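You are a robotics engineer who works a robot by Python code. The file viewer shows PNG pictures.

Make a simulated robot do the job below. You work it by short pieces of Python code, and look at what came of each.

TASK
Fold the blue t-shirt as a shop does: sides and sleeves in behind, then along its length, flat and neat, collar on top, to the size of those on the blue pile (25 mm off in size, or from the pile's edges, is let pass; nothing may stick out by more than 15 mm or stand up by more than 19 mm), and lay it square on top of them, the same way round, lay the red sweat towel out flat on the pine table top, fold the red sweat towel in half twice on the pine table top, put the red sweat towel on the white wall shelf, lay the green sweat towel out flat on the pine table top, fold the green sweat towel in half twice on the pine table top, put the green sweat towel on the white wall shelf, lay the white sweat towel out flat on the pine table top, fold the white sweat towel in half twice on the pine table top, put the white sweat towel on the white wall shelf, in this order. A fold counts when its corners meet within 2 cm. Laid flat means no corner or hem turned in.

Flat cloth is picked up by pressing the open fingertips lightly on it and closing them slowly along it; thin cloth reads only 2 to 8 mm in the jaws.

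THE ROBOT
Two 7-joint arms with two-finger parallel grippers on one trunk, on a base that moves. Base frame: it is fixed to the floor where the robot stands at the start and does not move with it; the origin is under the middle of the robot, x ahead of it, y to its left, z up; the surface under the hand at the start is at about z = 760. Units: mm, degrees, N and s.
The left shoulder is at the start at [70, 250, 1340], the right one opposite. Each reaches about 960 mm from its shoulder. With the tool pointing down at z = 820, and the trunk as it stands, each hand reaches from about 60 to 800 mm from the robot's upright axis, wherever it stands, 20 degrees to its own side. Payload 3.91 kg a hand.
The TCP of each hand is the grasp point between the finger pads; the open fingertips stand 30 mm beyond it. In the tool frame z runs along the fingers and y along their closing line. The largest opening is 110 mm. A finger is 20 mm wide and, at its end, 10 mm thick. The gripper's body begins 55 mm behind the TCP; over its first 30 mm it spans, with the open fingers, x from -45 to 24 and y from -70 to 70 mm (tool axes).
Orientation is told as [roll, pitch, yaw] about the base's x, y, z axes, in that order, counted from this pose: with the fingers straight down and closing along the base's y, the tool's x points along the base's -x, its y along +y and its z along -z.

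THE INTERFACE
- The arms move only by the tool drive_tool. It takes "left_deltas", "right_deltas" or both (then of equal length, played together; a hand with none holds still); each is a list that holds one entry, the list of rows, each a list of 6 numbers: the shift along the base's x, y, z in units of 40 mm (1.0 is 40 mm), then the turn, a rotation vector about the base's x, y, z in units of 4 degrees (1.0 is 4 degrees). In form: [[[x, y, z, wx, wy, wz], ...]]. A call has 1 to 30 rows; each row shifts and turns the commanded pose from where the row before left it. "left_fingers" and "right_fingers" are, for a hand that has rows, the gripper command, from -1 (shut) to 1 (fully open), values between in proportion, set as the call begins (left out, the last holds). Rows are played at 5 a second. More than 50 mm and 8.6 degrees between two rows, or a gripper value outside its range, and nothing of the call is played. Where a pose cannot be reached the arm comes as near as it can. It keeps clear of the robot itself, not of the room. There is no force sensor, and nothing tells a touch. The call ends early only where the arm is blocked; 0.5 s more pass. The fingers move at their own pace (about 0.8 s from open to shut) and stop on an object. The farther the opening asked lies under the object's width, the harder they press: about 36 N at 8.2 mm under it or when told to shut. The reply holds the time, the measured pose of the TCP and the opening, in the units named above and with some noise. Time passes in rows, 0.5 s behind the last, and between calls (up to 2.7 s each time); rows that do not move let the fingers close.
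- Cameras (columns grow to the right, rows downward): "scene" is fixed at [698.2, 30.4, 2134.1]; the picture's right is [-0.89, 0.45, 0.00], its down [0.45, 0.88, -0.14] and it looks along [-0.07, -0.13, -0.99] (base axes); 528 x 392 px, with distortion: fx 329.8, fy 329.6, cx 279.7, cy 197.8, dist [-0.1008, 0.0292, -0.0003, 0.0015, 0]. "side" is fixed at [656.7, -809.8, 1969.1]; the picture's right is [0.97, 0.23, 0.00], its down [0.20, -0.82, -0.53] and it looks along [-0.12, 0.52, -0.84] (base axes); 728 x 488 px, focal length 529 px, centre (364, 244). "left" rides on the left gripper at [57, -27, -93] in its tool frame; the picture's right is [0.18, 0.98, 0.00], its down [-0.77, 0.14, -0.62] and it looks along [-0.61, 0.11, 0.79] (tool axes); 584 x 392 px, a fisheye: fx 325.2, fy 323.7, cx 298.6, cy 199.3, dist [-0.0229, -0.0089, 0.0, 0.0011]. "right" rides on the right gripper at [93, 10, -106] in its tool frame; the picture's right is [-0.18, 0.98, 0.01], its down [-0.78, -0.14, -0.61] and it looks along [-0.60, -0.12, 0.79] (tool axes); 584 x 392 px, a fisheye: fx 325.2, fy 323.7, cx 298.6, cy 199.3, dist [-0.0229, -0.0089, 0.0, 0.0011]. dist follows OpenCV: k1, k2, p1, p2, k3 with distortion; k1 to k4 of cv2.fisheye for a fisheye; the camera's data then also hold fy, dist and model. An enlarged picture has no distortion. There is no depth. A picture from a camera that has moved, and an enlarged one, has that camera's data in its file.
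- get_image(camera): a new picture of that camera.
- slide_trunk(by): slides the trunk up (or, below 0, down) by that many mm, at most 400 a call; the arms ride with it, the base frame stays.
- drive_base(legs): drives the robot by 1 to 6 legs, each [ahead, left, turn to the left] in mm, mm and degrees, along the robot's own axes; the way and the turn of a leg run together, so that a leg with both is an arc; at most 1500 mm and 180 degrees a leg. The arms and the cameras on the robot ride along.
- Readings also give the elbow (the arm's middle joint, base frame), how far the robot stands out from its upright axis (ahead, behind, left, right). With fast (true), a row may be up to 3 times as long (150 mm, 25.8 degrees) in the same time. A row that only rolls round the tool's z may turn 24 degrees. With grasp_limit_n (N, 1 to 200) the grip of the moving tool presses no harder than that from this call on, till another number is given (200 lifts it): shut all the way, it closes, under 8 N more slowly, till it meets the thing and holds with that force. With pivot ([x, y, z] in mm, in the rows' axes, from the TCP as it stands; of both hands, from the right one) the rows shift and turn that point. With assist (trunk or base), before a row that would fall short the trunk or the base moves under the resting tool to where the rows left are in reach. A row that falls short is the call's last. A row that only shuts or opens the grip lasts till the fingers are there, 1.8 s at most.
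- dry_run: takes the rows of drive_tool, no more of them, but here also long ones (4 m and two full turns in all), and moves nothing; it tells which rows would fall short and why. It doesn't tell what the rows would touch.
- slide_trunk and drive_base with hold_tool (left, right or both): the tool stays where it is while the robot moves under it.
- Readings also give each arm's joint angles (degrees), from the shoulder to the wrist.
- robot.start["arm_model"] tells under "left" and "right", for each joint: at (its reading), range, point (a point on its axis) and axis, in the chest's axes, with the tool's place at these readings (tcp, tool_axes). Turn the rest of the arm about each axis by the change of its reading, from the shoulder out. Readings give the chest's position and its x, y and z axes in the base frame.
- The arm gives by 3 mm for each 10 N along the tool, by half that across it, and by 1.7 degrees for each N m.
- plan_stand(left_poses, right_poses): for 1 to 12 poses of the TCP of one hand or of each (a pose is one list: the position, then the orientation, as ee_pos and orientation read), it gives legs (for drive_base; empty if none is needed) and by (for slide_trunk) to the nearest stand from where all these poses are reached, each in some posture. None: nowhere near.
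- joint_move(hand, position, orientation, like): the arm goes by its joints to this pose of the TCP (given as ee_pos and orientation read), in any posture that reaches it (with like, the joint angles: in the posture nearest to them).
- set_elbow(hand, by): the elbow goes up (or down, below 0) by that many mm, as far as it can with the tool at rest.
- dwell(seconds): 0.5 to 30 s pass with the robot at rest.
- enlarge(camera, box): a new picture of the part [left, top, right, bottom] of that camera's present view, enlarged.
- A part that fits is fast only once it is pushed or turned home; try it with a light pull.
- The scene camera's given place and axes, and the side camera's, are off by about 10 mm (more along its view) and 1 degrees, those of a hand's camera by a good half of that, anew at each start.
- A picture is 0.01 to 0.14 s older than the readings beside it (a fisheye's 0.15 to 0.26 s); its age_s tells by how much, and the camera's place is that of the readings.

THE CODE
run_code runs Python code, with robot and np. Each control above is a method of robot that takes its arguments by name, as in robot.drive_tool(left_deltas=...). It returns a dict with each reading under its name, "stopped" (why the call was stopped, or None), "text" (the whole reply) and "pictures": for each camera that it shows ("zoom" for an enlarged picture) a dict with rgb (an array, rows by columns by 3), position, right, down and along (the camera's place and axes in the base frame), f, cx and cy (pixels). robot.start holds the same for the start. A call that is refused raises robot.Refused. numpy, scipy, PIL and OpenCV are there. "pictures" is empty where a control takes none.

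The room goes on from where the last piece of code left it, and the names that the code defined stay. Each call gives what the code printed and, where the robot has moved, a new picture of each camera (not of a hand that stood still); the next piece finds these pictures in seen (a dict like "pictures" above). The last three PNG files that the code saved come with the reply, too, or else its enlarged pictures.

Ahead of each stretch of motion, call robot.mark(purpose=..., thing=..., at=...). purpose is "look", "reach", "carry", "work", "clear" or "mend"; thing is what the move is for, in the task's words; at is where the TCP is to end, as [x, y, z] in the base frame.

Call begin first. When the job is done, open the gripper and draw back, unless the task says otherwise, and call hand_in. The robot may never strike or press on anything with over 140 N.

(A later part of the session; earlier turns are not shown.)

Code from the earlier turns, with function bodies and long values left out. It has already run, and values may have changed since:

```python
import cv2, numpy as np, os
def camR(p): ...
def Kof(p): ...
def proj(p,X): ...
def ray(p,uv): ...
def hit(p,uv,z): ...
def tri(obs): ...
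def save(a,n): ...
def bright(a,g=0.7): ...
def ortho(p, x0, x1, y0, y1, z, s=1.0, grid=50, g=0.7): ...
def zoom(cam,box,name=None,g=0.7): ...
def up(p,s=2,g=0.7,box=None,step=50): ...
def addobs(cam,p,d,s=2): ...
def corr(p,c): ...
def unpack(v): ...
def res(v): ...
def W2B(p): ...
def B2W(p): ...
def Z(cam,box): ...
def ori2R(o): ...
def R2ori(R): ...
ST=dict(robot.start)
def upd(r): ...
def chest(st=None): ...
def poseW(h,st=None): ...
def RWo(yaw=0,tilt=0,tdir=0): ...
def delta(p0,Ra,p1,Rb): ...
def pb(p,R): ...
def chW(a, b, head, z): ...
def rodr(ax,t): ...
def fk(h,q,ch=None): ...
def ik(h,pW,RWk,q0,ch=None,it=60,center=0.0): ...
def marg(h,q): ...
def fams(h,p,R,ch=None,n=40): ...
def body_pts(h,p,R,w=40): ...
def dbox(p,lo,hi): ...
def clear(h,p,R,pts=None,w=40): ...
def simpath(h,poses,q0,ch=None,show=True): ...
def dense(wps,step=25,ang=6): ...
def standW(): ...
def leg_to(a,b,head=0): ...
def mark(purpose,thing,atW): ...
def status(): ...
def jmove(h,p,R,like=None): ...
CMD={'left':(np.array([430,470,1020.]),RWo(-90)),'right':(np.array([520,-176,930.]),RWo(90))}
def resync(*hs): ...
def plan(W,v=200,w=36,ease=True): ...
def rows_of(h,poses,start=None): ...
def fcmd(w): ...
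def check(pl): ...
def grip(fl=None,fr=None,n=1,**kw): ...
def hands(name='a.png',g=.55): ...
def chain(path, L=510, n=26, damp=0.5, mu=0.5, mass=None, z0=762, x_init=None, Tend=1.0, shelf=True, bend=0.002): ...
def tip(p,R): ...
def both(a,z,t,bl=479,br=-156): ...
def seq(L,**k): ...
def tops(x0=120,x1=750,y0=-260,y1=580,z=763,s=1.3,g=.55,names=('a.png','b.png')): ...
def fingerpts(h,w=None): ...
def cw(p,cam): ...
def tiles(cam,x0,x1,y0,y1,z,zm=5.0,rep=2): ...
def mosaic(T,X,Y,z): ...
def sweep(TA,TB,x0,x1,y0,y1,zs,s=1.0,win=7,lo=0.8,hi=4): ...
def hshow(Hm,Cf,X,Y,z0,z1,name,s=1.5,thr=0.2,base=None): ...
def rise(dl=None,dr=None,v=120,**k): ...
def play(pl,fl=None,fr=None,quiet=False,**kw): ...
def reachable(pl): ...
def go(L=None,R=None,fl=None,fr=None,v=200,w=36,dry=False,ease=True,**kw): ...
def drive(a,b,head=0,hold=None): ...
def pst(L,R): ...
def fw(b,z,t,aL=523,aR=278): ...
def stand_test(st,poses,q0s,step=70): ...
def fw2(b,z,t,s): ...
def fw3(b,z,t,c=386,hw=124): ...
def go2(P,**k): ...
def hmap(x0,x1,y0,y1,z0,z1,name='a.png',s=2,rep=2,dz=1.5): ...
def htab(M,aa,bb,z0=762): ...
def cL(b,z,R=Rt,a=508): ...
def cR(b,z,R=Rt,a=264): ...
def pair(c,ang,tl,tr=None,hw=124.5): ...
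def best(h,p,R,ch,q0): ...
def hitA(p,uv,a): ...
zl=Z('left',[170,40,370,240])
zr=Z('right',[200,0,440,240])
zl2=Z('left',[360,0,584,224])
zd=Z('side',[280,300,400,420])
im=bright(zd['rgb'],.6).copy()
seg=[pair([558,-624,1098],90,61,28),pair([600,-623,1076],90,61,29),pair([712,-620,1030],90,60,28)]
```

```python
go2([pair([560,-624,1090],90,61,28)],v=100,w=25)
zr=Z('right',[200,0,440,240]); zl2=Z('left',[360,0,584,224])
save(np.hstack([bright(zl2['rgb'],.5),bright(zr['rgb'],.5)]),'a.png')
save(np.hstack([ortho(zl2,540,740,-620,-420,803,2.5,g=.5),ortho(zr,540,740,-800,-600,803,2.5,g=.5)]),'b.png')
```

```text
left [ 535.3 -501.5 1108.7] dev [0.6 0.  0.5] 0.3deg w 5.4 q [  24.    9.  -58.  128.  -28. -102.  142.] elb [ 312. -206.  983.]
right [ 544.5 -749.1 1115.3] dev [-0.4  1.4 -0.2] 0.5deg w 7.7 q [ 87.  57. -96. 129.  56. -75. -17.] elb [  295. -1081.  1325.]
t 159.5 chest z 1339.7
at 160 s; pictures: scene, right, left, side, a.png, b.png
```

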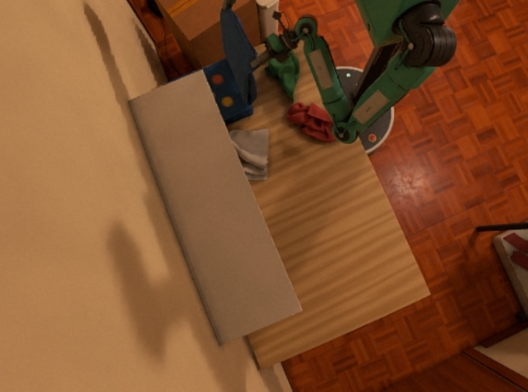

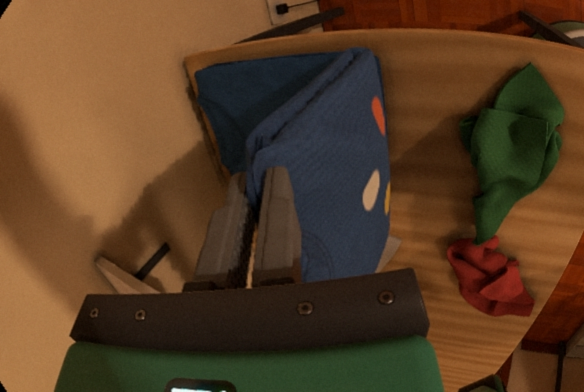

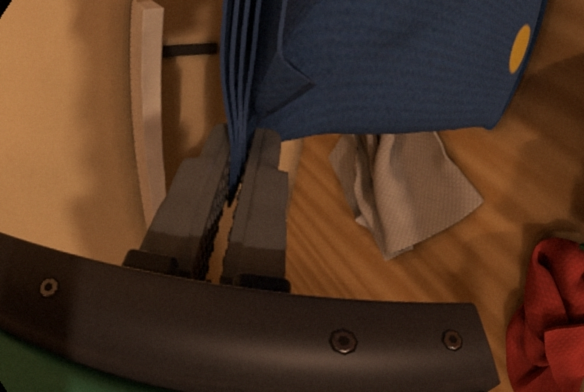

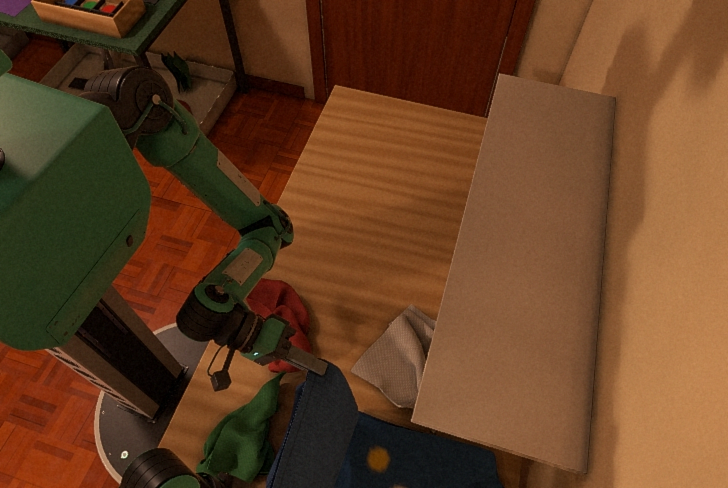

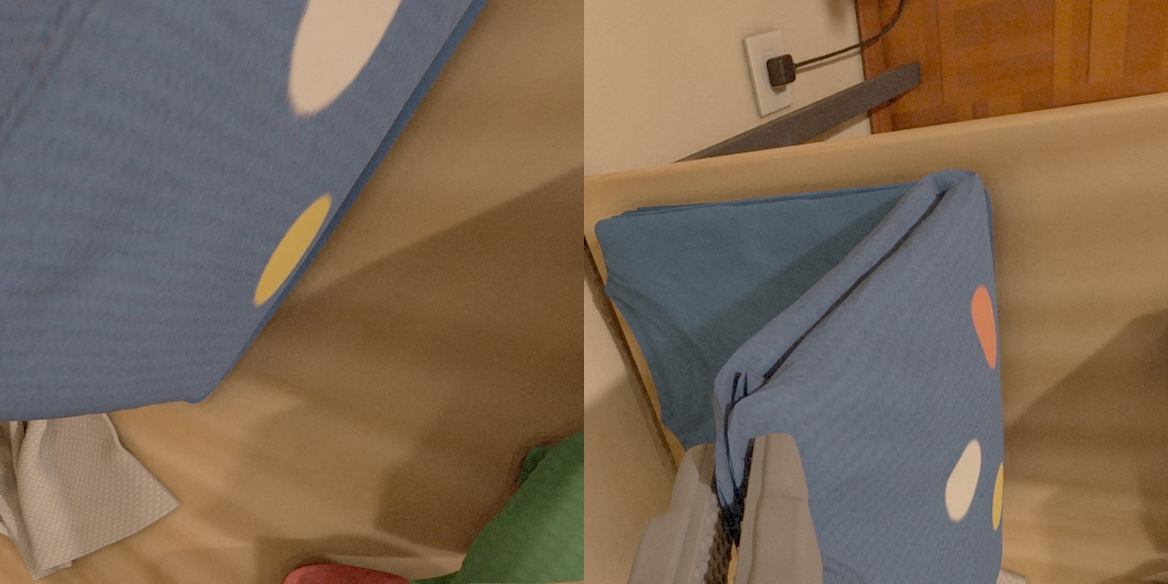

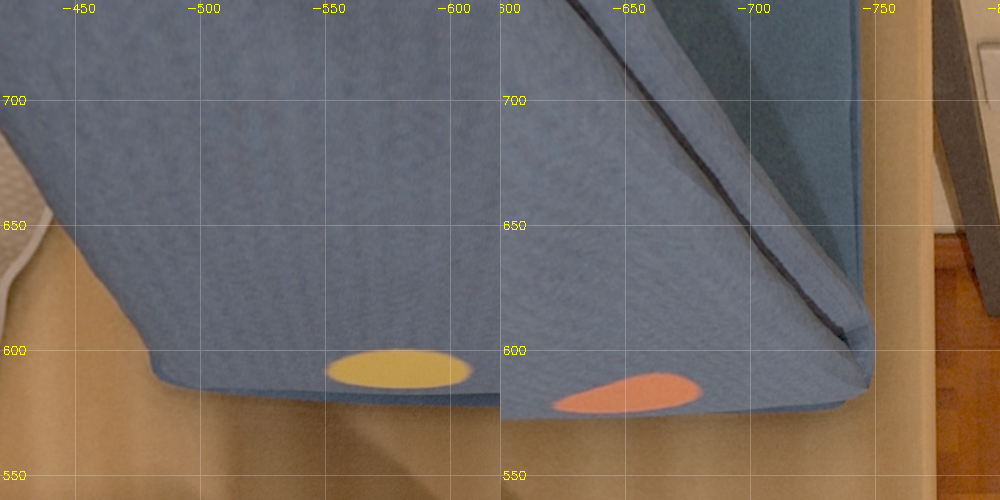

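```python
go2([pair([620,-622,1070],90,61,29),pair([715,-619,1032],90,60,28)],v=130,w=25)
r=upd(robot.slide_trunk(by=-72)); resync(); status()
zr=Z('right',[200,0,500,300]); zl2=Z('left',[284,0,584,300])
save(np.hstack([bright(zl2['rgb'],.5),bright(zr['rgb'],.5)]),'a.png')
```

```text
left [ 689.7 -496.4 1050.7] dev [-0.3  0.1  0. ] 0.4deg w 5.4 q [ 29.   9. -47. 105. -20. -80. 142.] elb [ 342. -207.  999.]
right [ 699.6 -744.3 1058. ] dev [-0.3  1.2  0.5] 0.3deg w 7.7 q [ 82.  43. -96. 100.  58. -64. -29.] elb [  369. -1021.  1297.]
t 162.2 chest z 1339.5
left [ 690.3 -496.1  979.7] ori [-60.1  -0.2  90.1] w 5.4 q [ 29.2   9.4 -46.6 104.7 -19.6 -80.3 141.9] elb [ 343.4 -206.6  928.1]
right [ 699.4 -744.4  986.6] ori [-28.1  -0.2  89.9] w 7.7 q [ 82.9  42.9 -96.9  99.6  57.9 -63.5 -29. ] elb [  370.  -1020.8  1228.1]
stand [  40.7 -483.5   -5. ] chest z 1267.6 t 163.8 stopped None
at 164 s; pictures: scene, right, left, side, a.png
```

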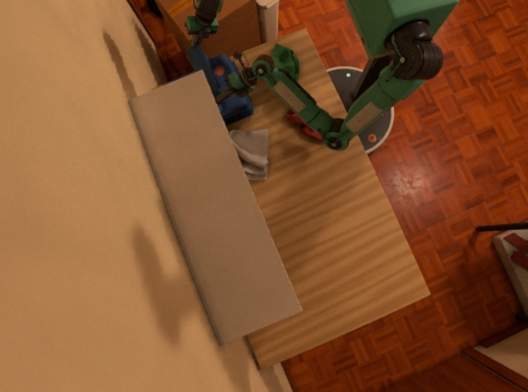

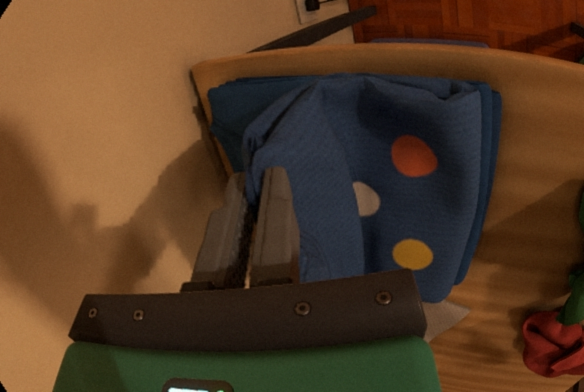

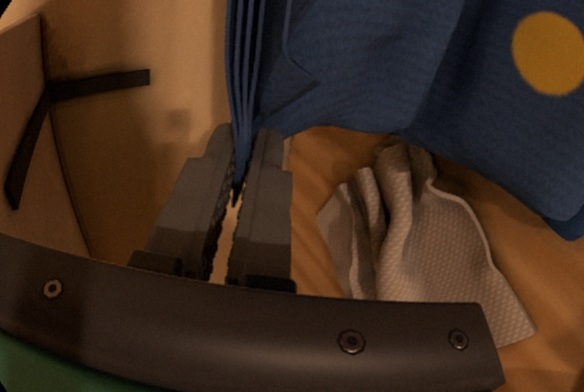

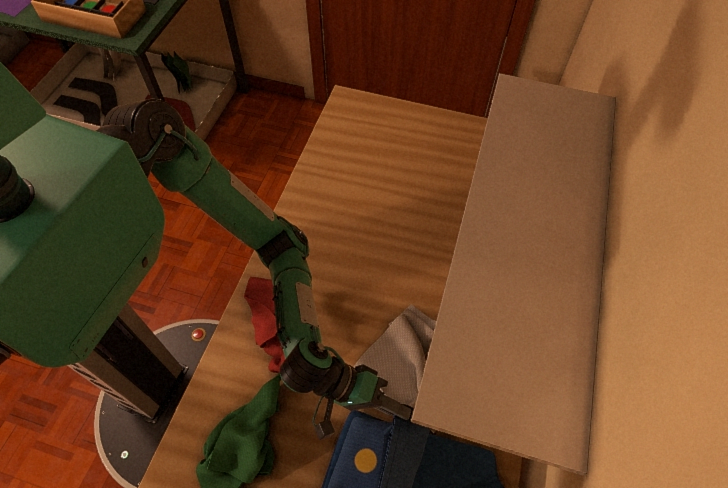

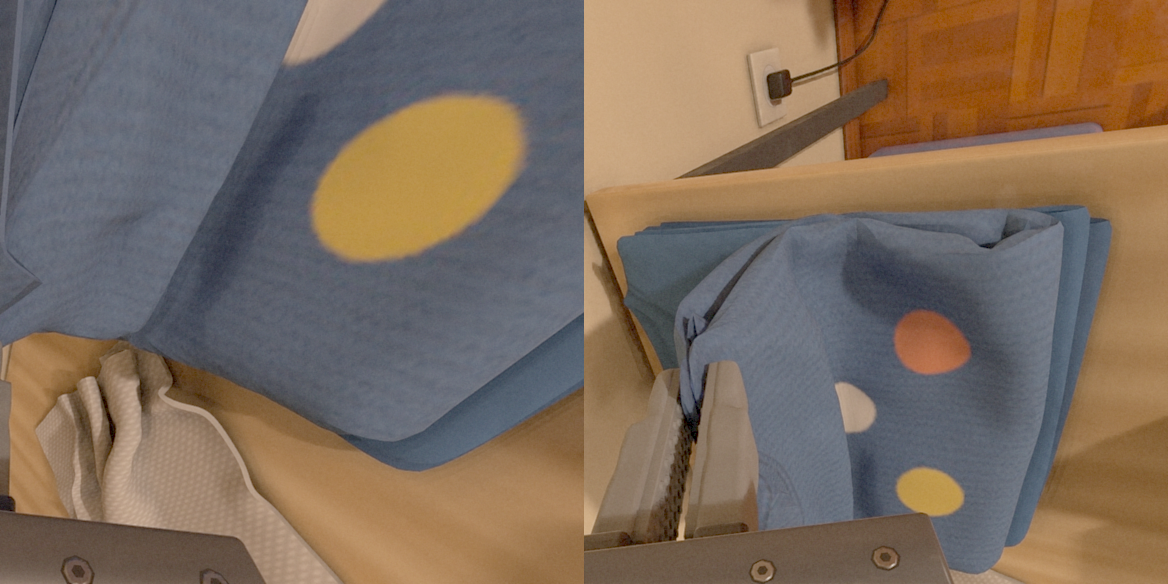

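```python
zd=Z('side',[290,380,450,488])
save(np.hstack([ortho(zl2,560,800,-620,-420,815,2.5,g=.5),ortho(zr,560,800,-800,-440,815,2.5,g=.5)]),'a.png')
save(ortho(zd,560,800,-680,-420,815,2.5,g=.5),'b.png')
print(zl2['position'],zr['position'])
```

```text
[ 614.1 -562.9 1009.5] [ 616.2 -835.6 1064.3]
at 164 s; pictures: a.png, b.png
```

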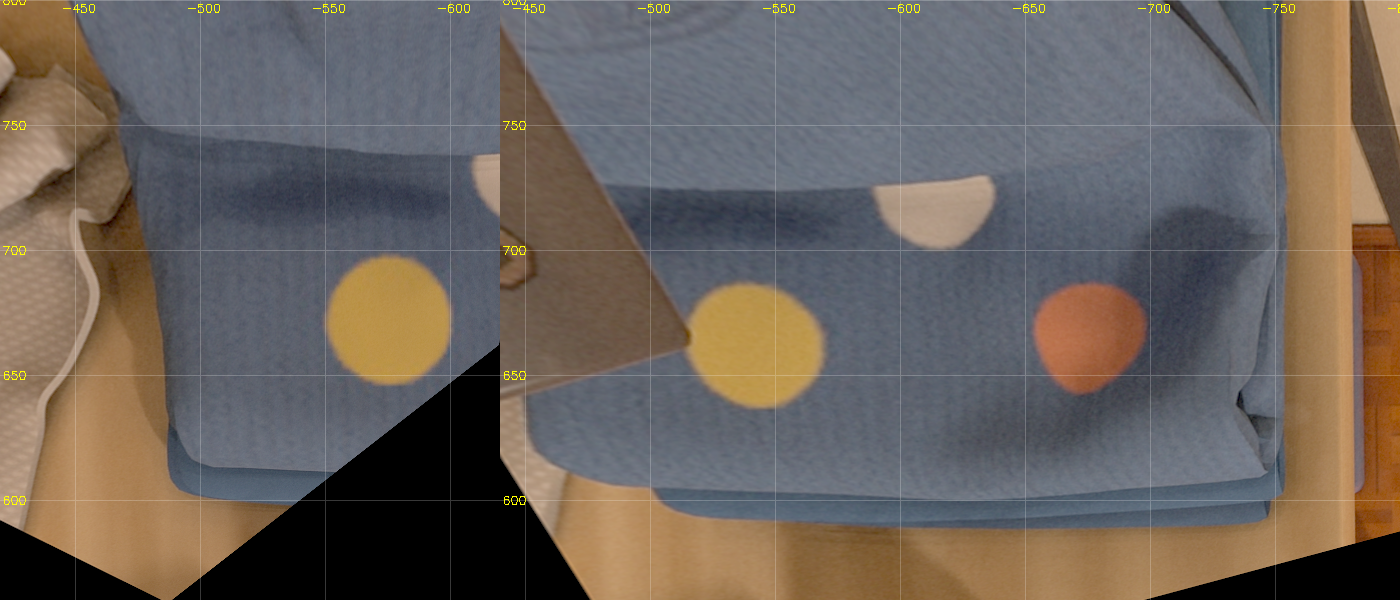

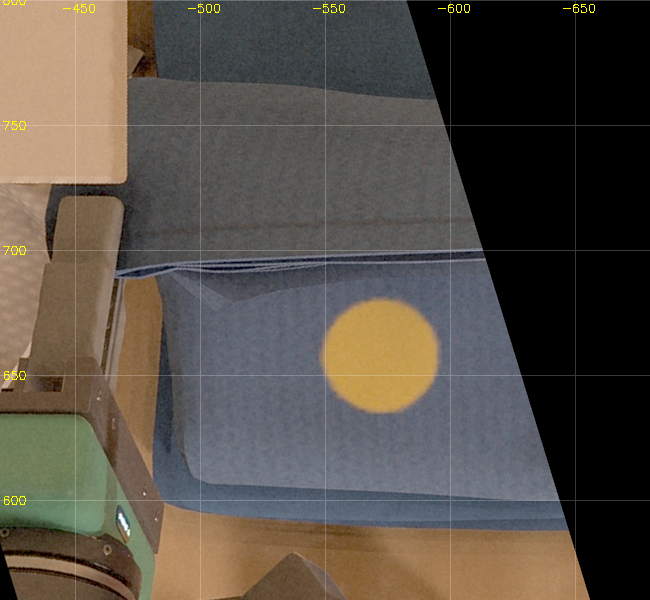

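```python
mark('carry','blue t-shirt',[855,-492,870])
seg=[pair([785,-616,915],90,57,26),pair([845,-614,868],90,45,25),pair([872,-613,846],90,36,24)]
pl=go2(seg,v=110,w=25,dry=True)
```

```text
left err 0 margin 24 clear shelf/wall/table [12.3 94.7 89.5] q end [ 49.4   1.3 -43.1  54.9   8.6 -66.2 132.4] elbow [ 446.1 -269.9 1018.1]
right err 0 margin 40 clear shelf/wall/table [142.5  91.6 115.2] q end [ 67.8  16.9 -78.3  45.5  60.3 -56.9 -62.5] elbow [ 441.8 -864.6 1125.1]
rows 11 dry: every row is in reach
at 164 s; pictures: scene, side
```

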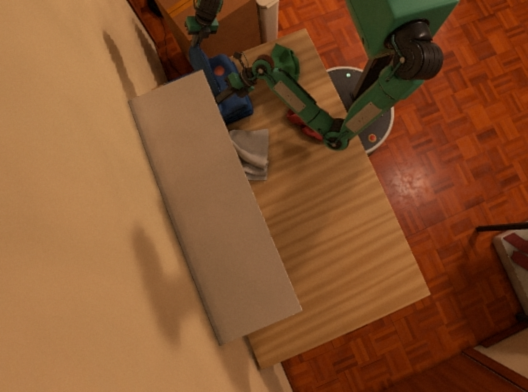

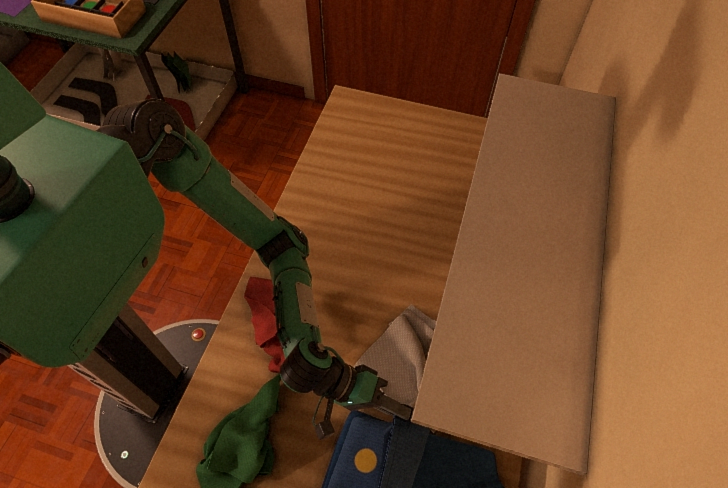

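```python
seg=[pair([785,-616,912],90,59,26),pair([845,-614,865],90,49,25),pair([872,-613,846],90,40,24)]
go2(seg,v=110,w=25)
print(simpath('left',[CMD['left']],ST['left_joint angles'])[0][4])
zd=Z('side',[290,380,540,488]); save(bright(zd['rgb'],.5),'a.png')
zr=Z('right',[170,20,570,340]); zl2=Z('left',[184,0,584,392])
save(np.hstack([bright(zl2['rgb'],.45),bright(zr['rgb'],.45)]),'b.png')
save(ortho(zd,560,980,-680,-420,822,2,g=.5),'c.png')
```

```text
left [ 853.5 -491.2  872.4] dev [-0.2 -0.7 -0.3] 0.4deg w 5.3 q [ 46.   1. -39.  59.   2. -65. 132.] elb [ 429. -270.  998.]
right [ 858.7 -738.3  871.1] dev [-0.1  1.2 -1.3] 0.3deg w 7.8 q [ 74.  18. -94.  47.  72. -52. -58.] elb [ 451. -873. 1160.]
t 166.6 chest z 1267.5
left err 0 margin 24 clear shelf/wall/table [ 21.8  96.  103.6] q end [ 46.7   1.4 -41.6  57.9   3.4 -64.2 133.5] elbow [ 435.7 -267.9 1003.6]
(np.float64(21.77022251382482), np.float64(96.01866670643062), np.float64(103.57629298786048))
at 167 s; pictures: scene, right, left, side, a.png, b.png, c.png
```

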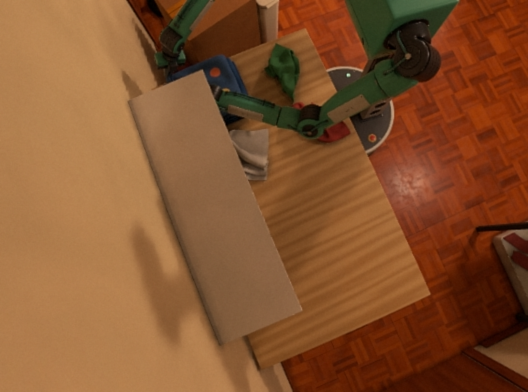

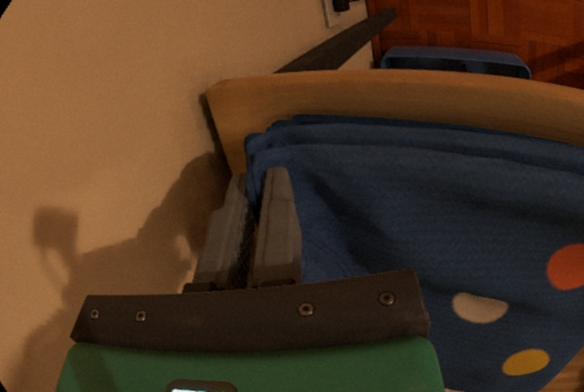

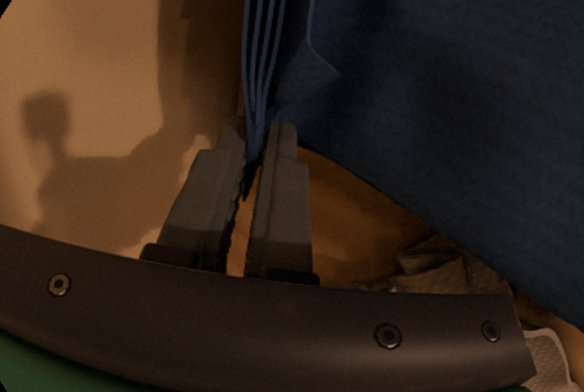

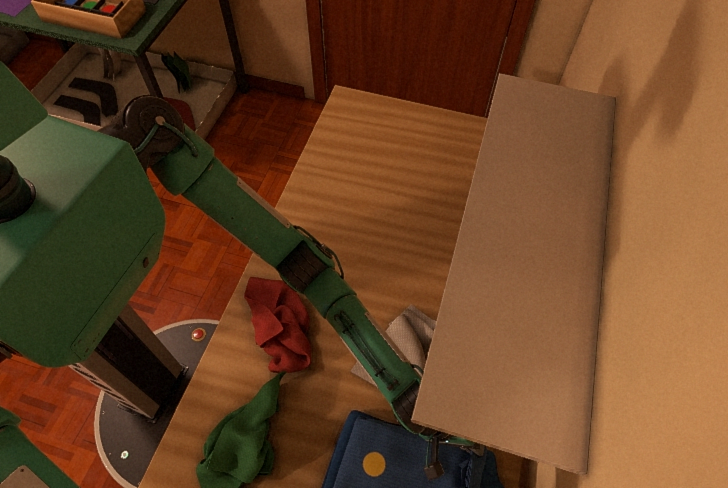

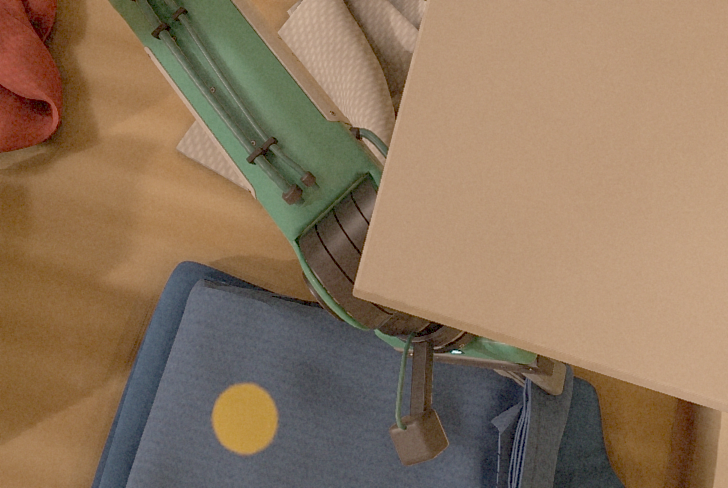

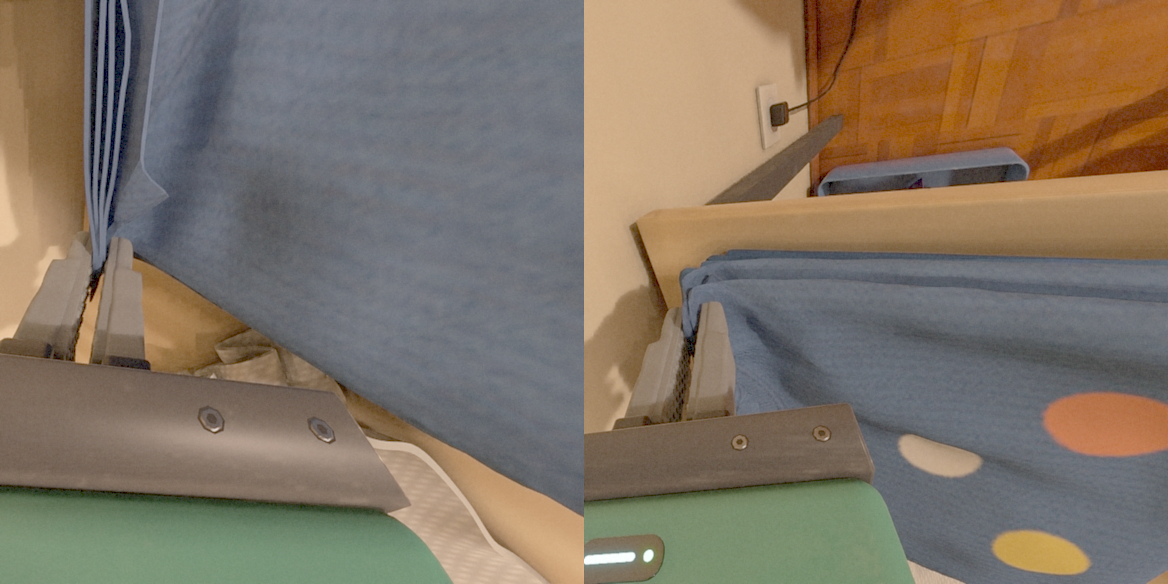

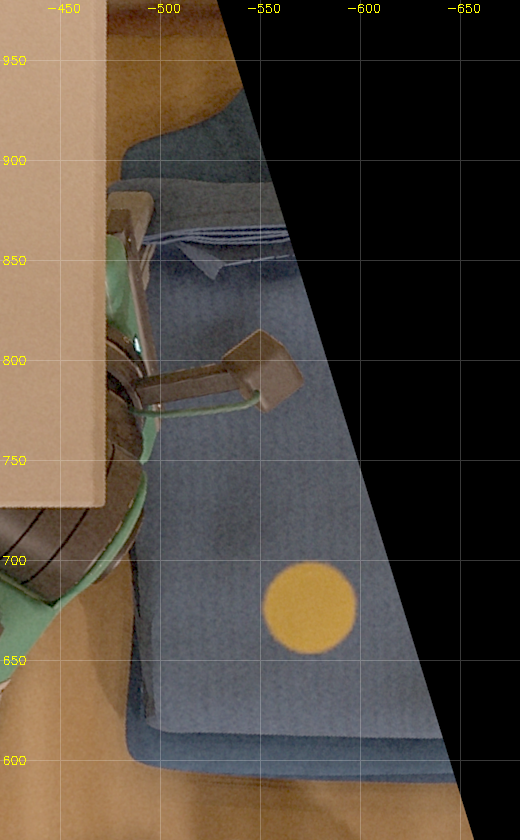

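```python
back=[pair([785,-616,915],90,59,26),pair([690,-619,1008],90,60,28),pair([600,-622,1086],90,61,28),pair([552,-623,1108],90,61,28),pair([536,-623,1084],90,61,28)]
pl=go2(back,v=160,w=25,dry=True)
o=simpath('left',pl['left'],ST['left_joint angles'])
for x in o: print(np.round(x[3]),np.round(x[0]),np.round(x[4]))
```

```text
left err 0 margin 11 clear shelf/wall/table [ 20.9 107.9  60.1] q end [ 12.6  -9.8 -46.3 133.2 -42.7 -99.3 115.8] elbow [ 226.5 -328.5  888.1]
right err 0 margin 10 clear shelf/wall/table [142.6 103.  122.8] q end [ 91.4  59.6 -89.7 133.8  65.1 -80.8 -18.8] elbow [  281.6 -1088.3  1273.7]
rows 16 dry: every row is in reach
left err 0 margin 11 clear shelf/wall/table [ 20.9 107.9  60.1] q end [ 12.6  -9.8 -46.3 133.2 -42.7 -99.3 115.8] elbow [ 226.5 -328.5  888.1]
[ 425. -260.  991.] [ 44.   2. -41.  63.   0. -65. 135.] [ 21. 108. 108.]
[ 405. -247.  971.] [ 40.   4. -42.  72.  -5. -67. 137.] [ 29. 132. 119.]
[ 382. -242.  952.] [ 36.   4. -41.  79. -11. -67. 138.] [ 48. 155. 124.]
[ 359. -240.  935.] [ 32.   4. -39.  86. -17. -67. 138.] [ 56. 179. 107.]
[ 342. -241.  924.] [ 29.   4. -39.  92. -21. -69. 137.] [ 46. 202.  96.]
[ 334. -241.  919.] [ 27.   4. -39.  97. -21. -73. 135.] [ 43. 223.  91.]
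[ 329. -241.  916.] [ 27.   4. -39. 102. -22. -77. 134.] [ 35. 245.  88.]
[ 325. -244.  915.] [ 26.   3. -40. 107. -22. -81. 133.] [ 50. 266.  87.]
[ 321. -249.  913.] [ 25.   3. -40. 111. -23. -85. 131.] [ 58. 288.  85.]
[ 317. -258.  911.] [ 25.   1. -40. 116. -25. -89. 129.] [ 53. 311.  83.]
[ 312. -270.  909.] [ 24.  -0. -41. 120. -27. -93. 127.] [ 64. 333.  81.]
[ 305. -285.  907.] [ 23.  -3. -41. 123. -29. -97. 124.] [ 86. 356.  79.]
[ 293. -304.  905.] [  22.   -6.  -42.  127.  -33. -100.  120.] [111. 381.  77.]
[ 274. -328.  903.] [  20.   -9.  -43.  131.  -38. -102.  116.] [142. 411.  75.]
[ 247. -337.  896.] [  16.  -11.  -45.  133.  -42. -102.  114.] [164. 433.  68.]
[ 226. -329.  888.] [ 13. -10. -46. 133. -43. -99. 116.] [170. 440.  60.]
at 167 s; pictures: scene, side
```

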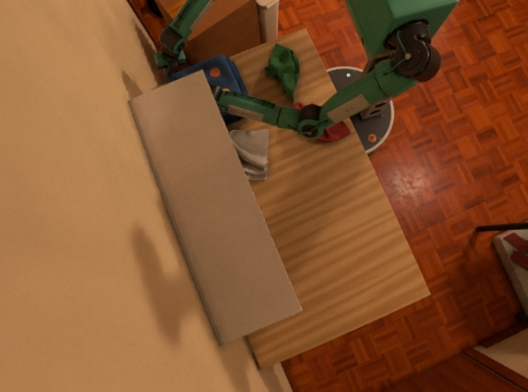

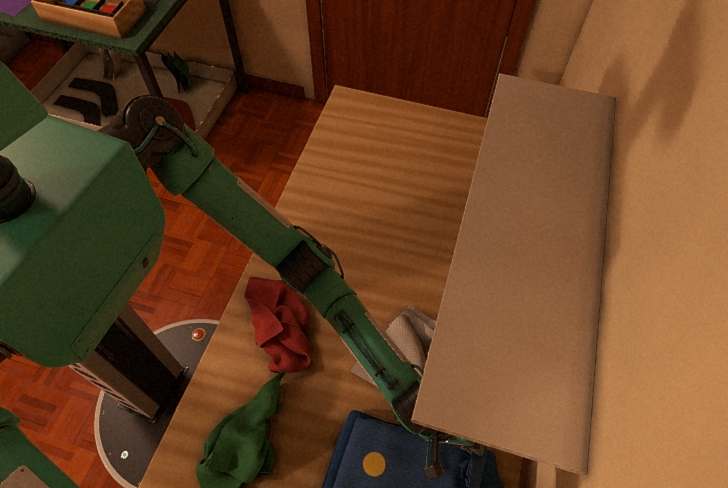

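```python
mark('mend','blue t-shirt',[511,-500,1102])
play(pl)
zr=Z('right',[200,0,440,240]); zl2=Z('left',[360,0,584,224])
save(np.hstack([bright(zl2['rgb'],.5),bright(zr['rgb'],.5)]),'a.png')
save(np.hstack([ortho(zl2,540,740,-620,-420,797,2.5,g=.5),ortho(zr,540,740,-800,-600,797,2.5,g=.5)]),'b.png')
```

```text
left [ 510.7 -500.3 1100.6] dev [-0.1  0.2 -1.6] 0.2deg w 5.3 q [  20.   -3.  -51.  134.  -37. -106.  124.] elb [ 279. -286.  898.]
right [ 521.3 -749.3 1108.7] dev [ 0.4  0.2 -0.8] 0.3deg w 7.7 q [ 94.  59. -92. 134.  66. -80. -18.] elb [  283. -1088.  1281.]
t 170.6 chest z 1267.5
at 171 s; pictures: scene, right, left, side, a.png, b.png
```

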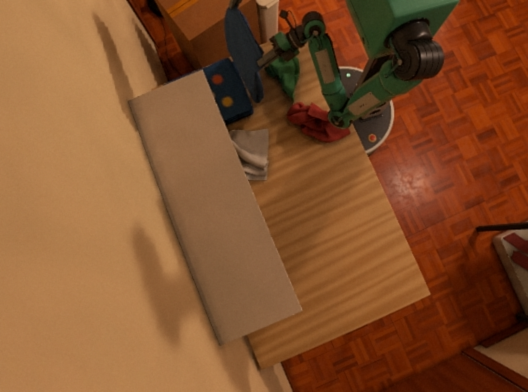

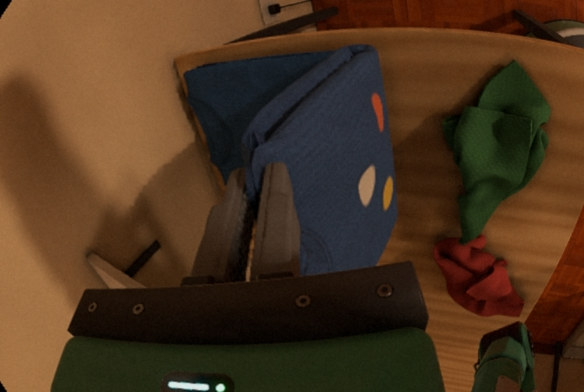

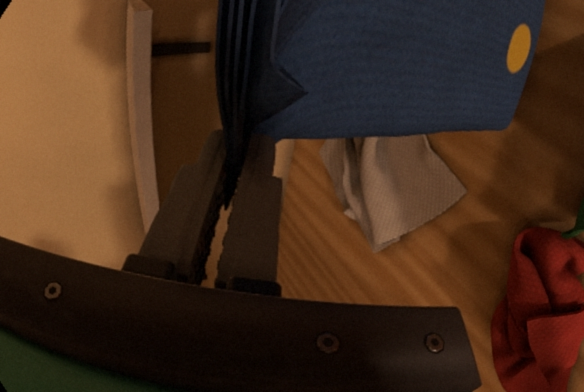

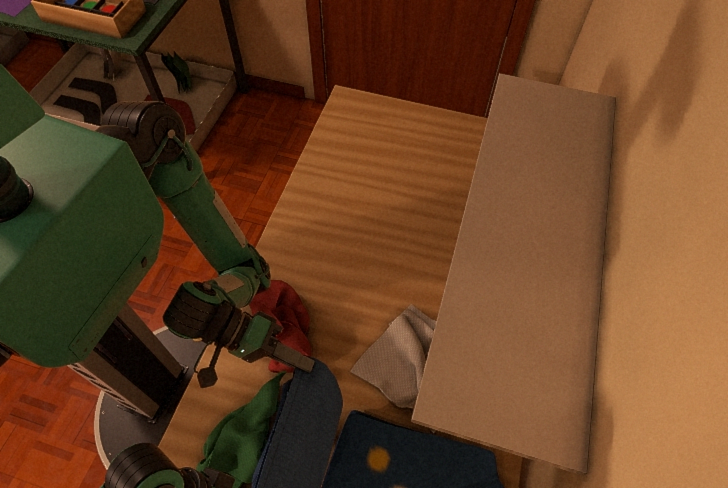

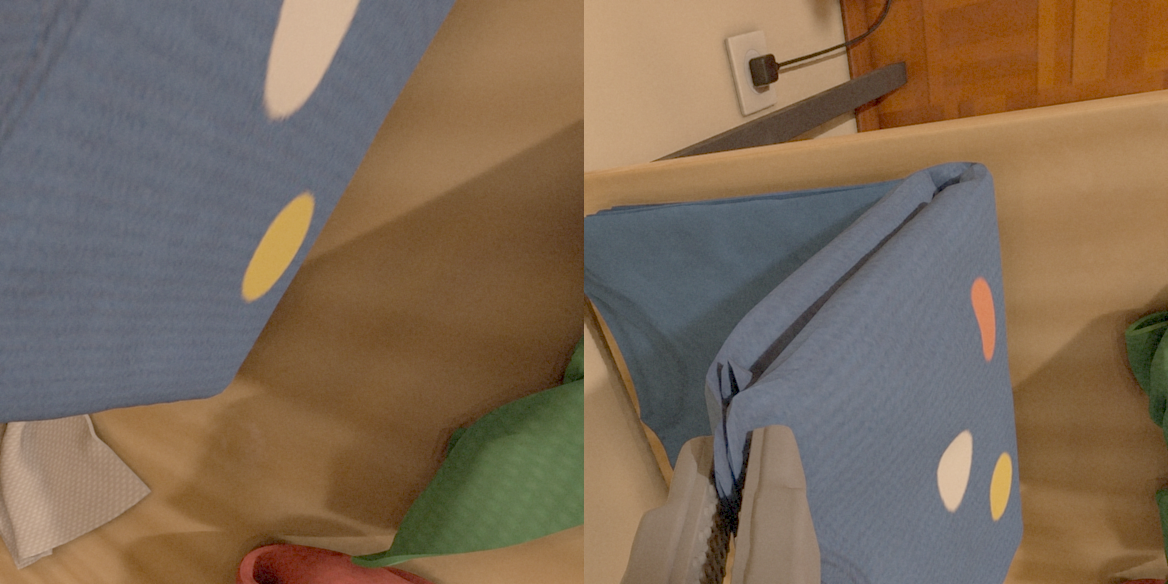

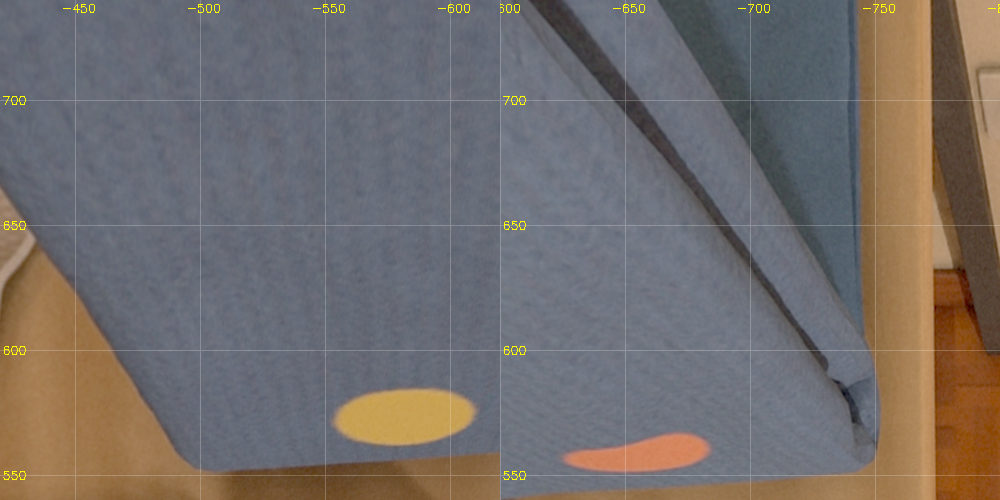

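```python
mark('carry','blue t-shirt',[832,-492,875])
fw=[pair([566,-620,1081],90,61,28),pair([622,-619,1060],90,61,28),pair([700,-617,988],90,60,28),pair([772,-615,914],90,59,26),pair([826,-614,868],90,51,25),pair([848,-613,850],90,45,24)]
pl=go2(fw,v=115,w=25,dry=True)
```

```text
left err 0 margin 12 clear shelf/wall/table [ 35.4 121.8  63.5] q end [ 40.5   1.8 -38.9  66.4  -4.6 -64.1 134.5] elbow [ 404.  -262.   973.5]
right err 0 margin 12 clear shelf/wall/table [142.6 115.6 119.2] q end [ 67.4  21.3 -79.9  54.6  58.9 -58.4 -57. ] elbow [ 429.1 -893.7 1125.5]
rows 19 dry: every row is in reach
at 172 s; pictures: scene, side
```

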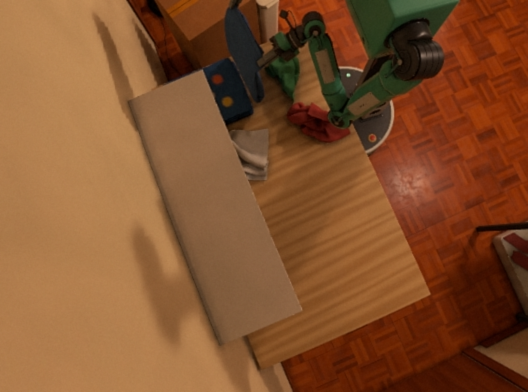

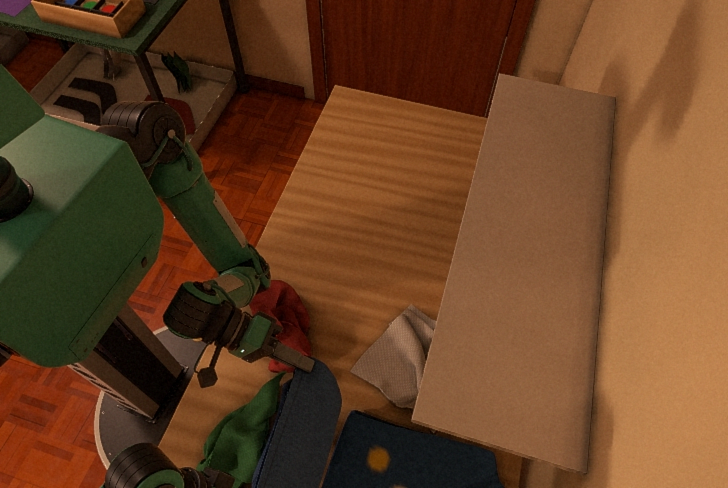

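```python
play(pl)
zd=Z('side',[290,380,540,488]); save(bright(zd['rgb'],.5),'a.png')
zc=Z('scene',[170,40,290,140]); save(bright(zc['rgb'],.5),'b.png')
save(np.hstack([ortho(zd,560,980,-680,-420,818,2,g=.5),ortho(zc,560,980,-800,-420,818,2,g=.5)]),'c.png')
```

```text
left [ 827.  -490.5  873.6] dev [-0.7 -0.  -1.3] 0.4deg w 5.3 q [ 36.  -3. -29.  68. -11. -64. 127.] elb [ 379. -291.  955.]
right [ 834.3 -737.6  875. ] dev [-0.5  1.9 -1.4] 0.3deg w 7.7 q [ 74.  22. -95.  56.  68. -53. -52.] elb [ 440. -901. 1164.]
t 176.5 chest z 1267.5
at 177 s; pictures: scene, right, left, side, a.png, b.png, c.png
```

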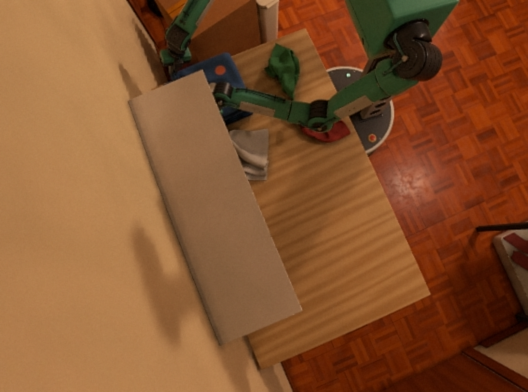

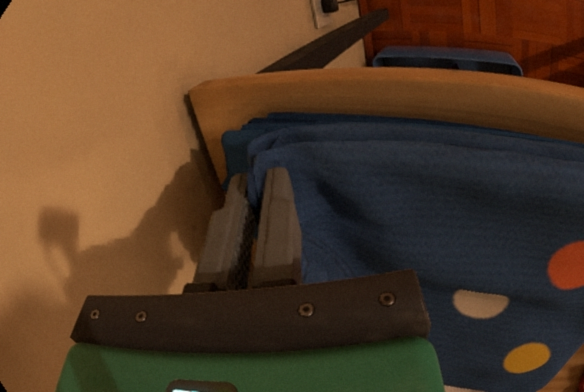

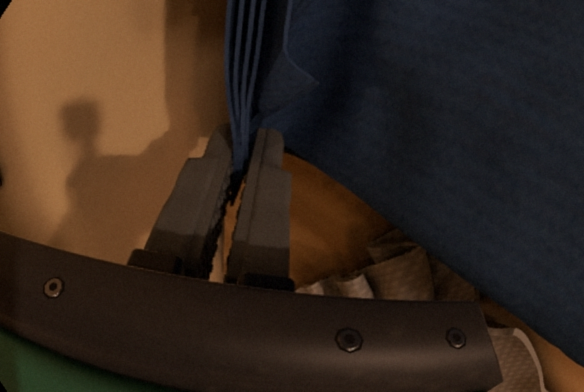

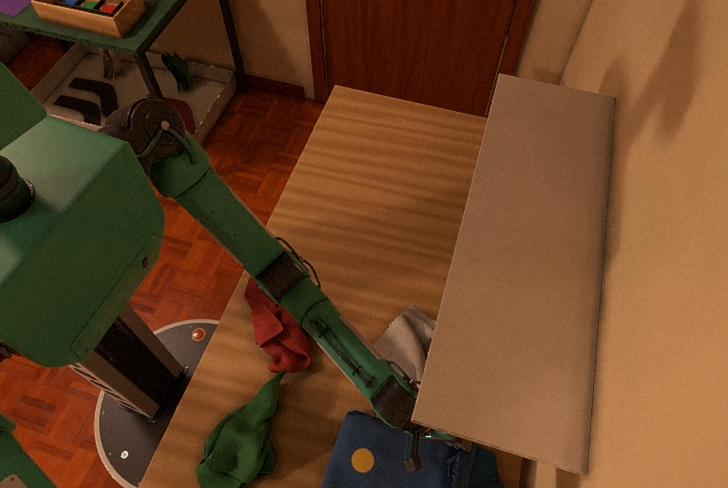

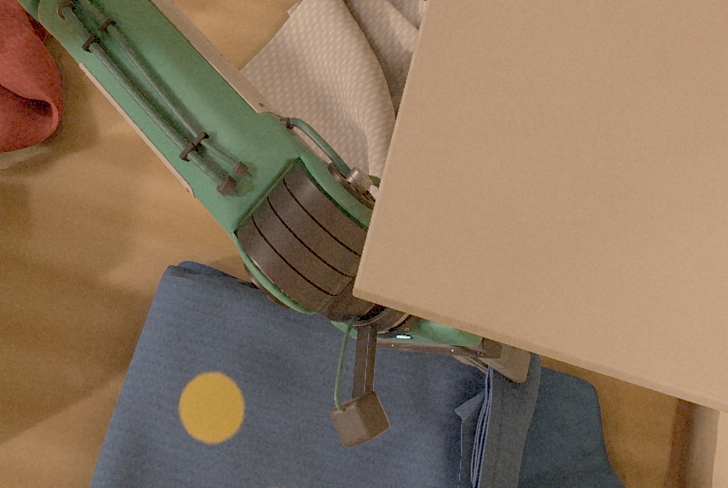

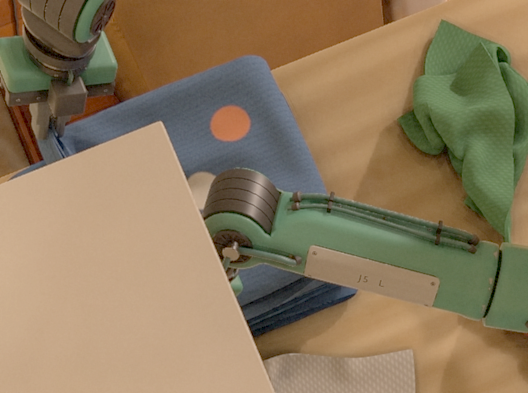

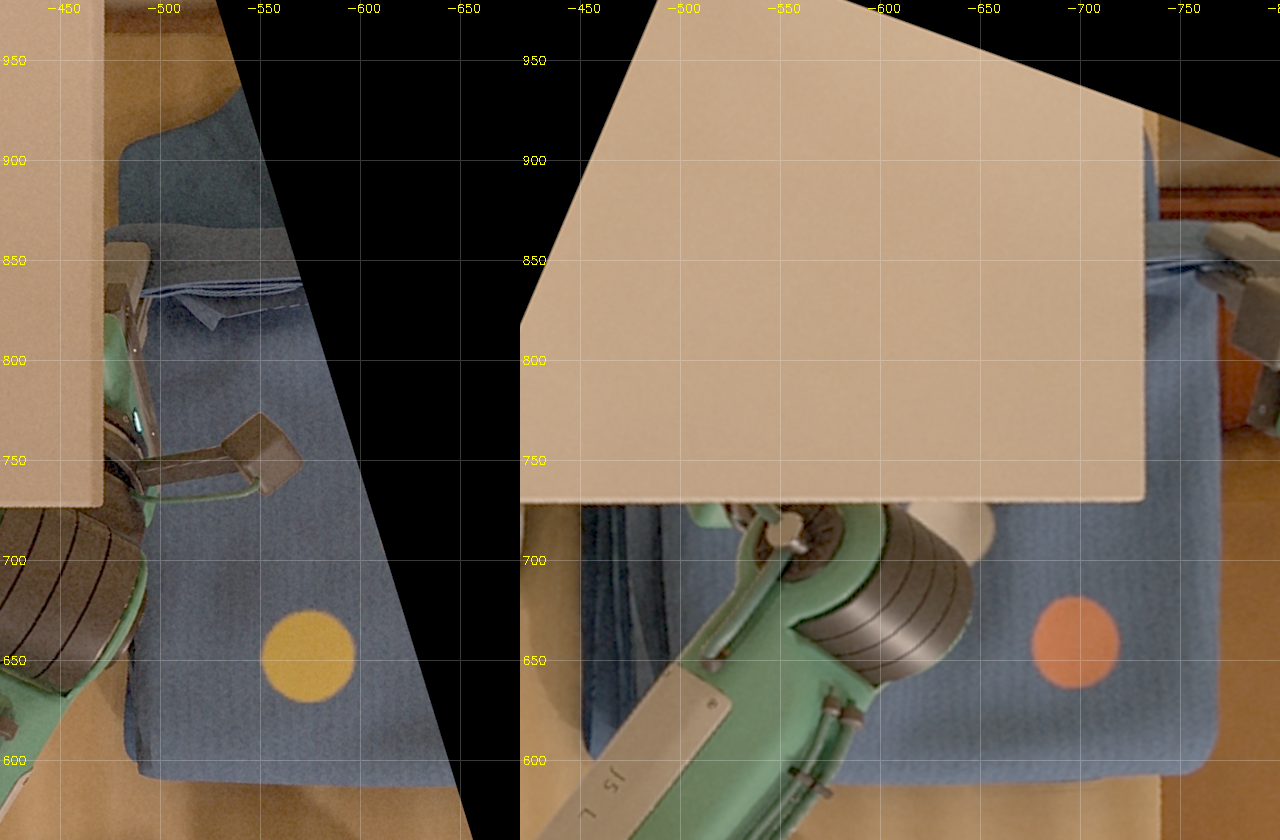

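```python
A=[pair([862,-613,836],90,38,22),pair([874,-613,826],90,30,21)]
Bp=[pair([895,-613,834],90,34,27),pair([925,-613,842],90,42,36)]
Cp=[pair([928,-613,880],90,52,42),pair([880,-613,905],90,56,36)]
pl=go2(A+Bp+Cp,v=80,w=25,dry=True)
for h in('left','right'):
    o=simpath(h,pl[h],ST[h+'_joint angles'])
    print([ (int(x[1]),int(x[4][0]),int(x[4][1])) for x in o])
```

```text
left err 0 margin 22 clear shelf/wall/table [ 9.1 43.7 93.3] q end [ 41.9   2.1 -38.8  68.1 -12.3 -59.  137.9] elbow [ 413.3 -259.9  979.5]
right err 0 margin 33 clear shelf/wall/table [140.9  42.7  97.9] q end [ 66.9  23.9 -74.9  61.1  47.5 -54.2 -51.6] elbow [ 423.3 -909.5 1125.9]
rows 13 dry: every row is in reach
left err 0 margin 22 clear shelf/wall/table [ 9.1 43.7 93.3] q end [ 41.9   2.1 -38.8  68.1 -12.3 -59.  137.9] elbow [ 413.3 -259.9  979.5]
[(0, 31, 115), (0, 26, 104), (0, 22, 96), (0, 16, 85), (0, 14, 69), (0, 17, 50), (0, 23, 43), (0, 20, 43), (0, 18, 44), (0, 14, 49), (0, 10, 63), (0, 9, 83), (0, 12, 94)]
right err 0 margin 33 clear shelf/wall/table [140.9  42.7  97.9] q end [ 66.9  23.9 -74.9  61.1  47.5 -54.2 -51.6] elbow [ 423.3 -909.5 1125.9]
[(0, 146, 108), (0, 148, 97), (0, 150, 89), (0, 151, 81), (0, 151, 69), (0, 153, 50), (0, 154, 43), (0, 150, 42), (0, 147, 42), (0, 144, 47), (0, 142, 60), (0, 141, 78), (0, 140, 88)]
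at 177 s; pictures: scene, side
```

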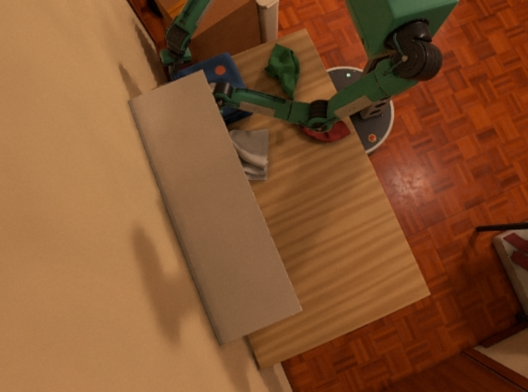

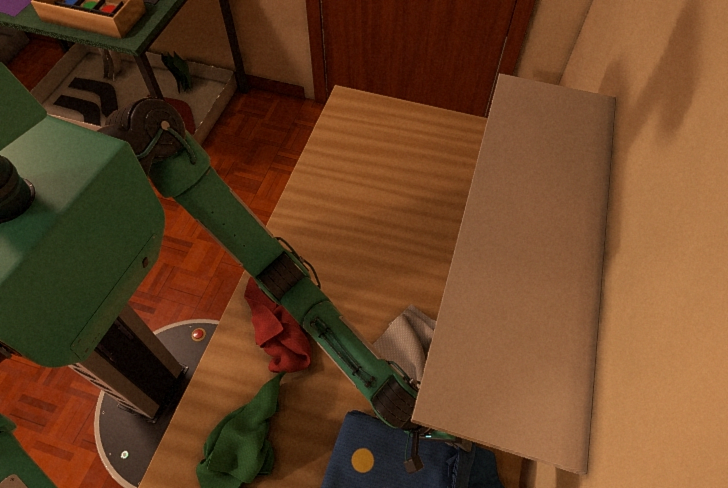

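```python
mark('carry','blue t-shirt',[858,-491,857])
go2([pair([861,-613,837],90,38,22),pair([872,-613,828],90,31,21)],v=60,w=20)
zd=Z('side',[290,380,540,488])
zr=Z('right',[170,70,370,270]); zl2=Z('left',[170,0,420,250])
save(np.hstack([bright(zl2['rgb'],.45),bright(zr['rgb'],.45)]),'b.png')
save(ortho(zd,560,980,-680,-420,818,2,g=.5),'c.png')
```

```text
left [ 857.  -491.   856.3] dev [-0.5 -0.5 -1.1] 0.4deg w 5.2 q [ 46.  -6. -24.  51.  -2. -68. 120.] elb [ 425. -319. 1005.]
right [ 859.9 -737.5  853.7] dev [-0.4  2.  -1.3] 0.2deg w 7.8 q [ 72.  15. -93.  41.  74. -53. -63.] elb [ 454. -853. 1149.]
t 178.0 chest z 1267.5
at 179 s; pictures: scene, right, left, side, b.png, c.png
```

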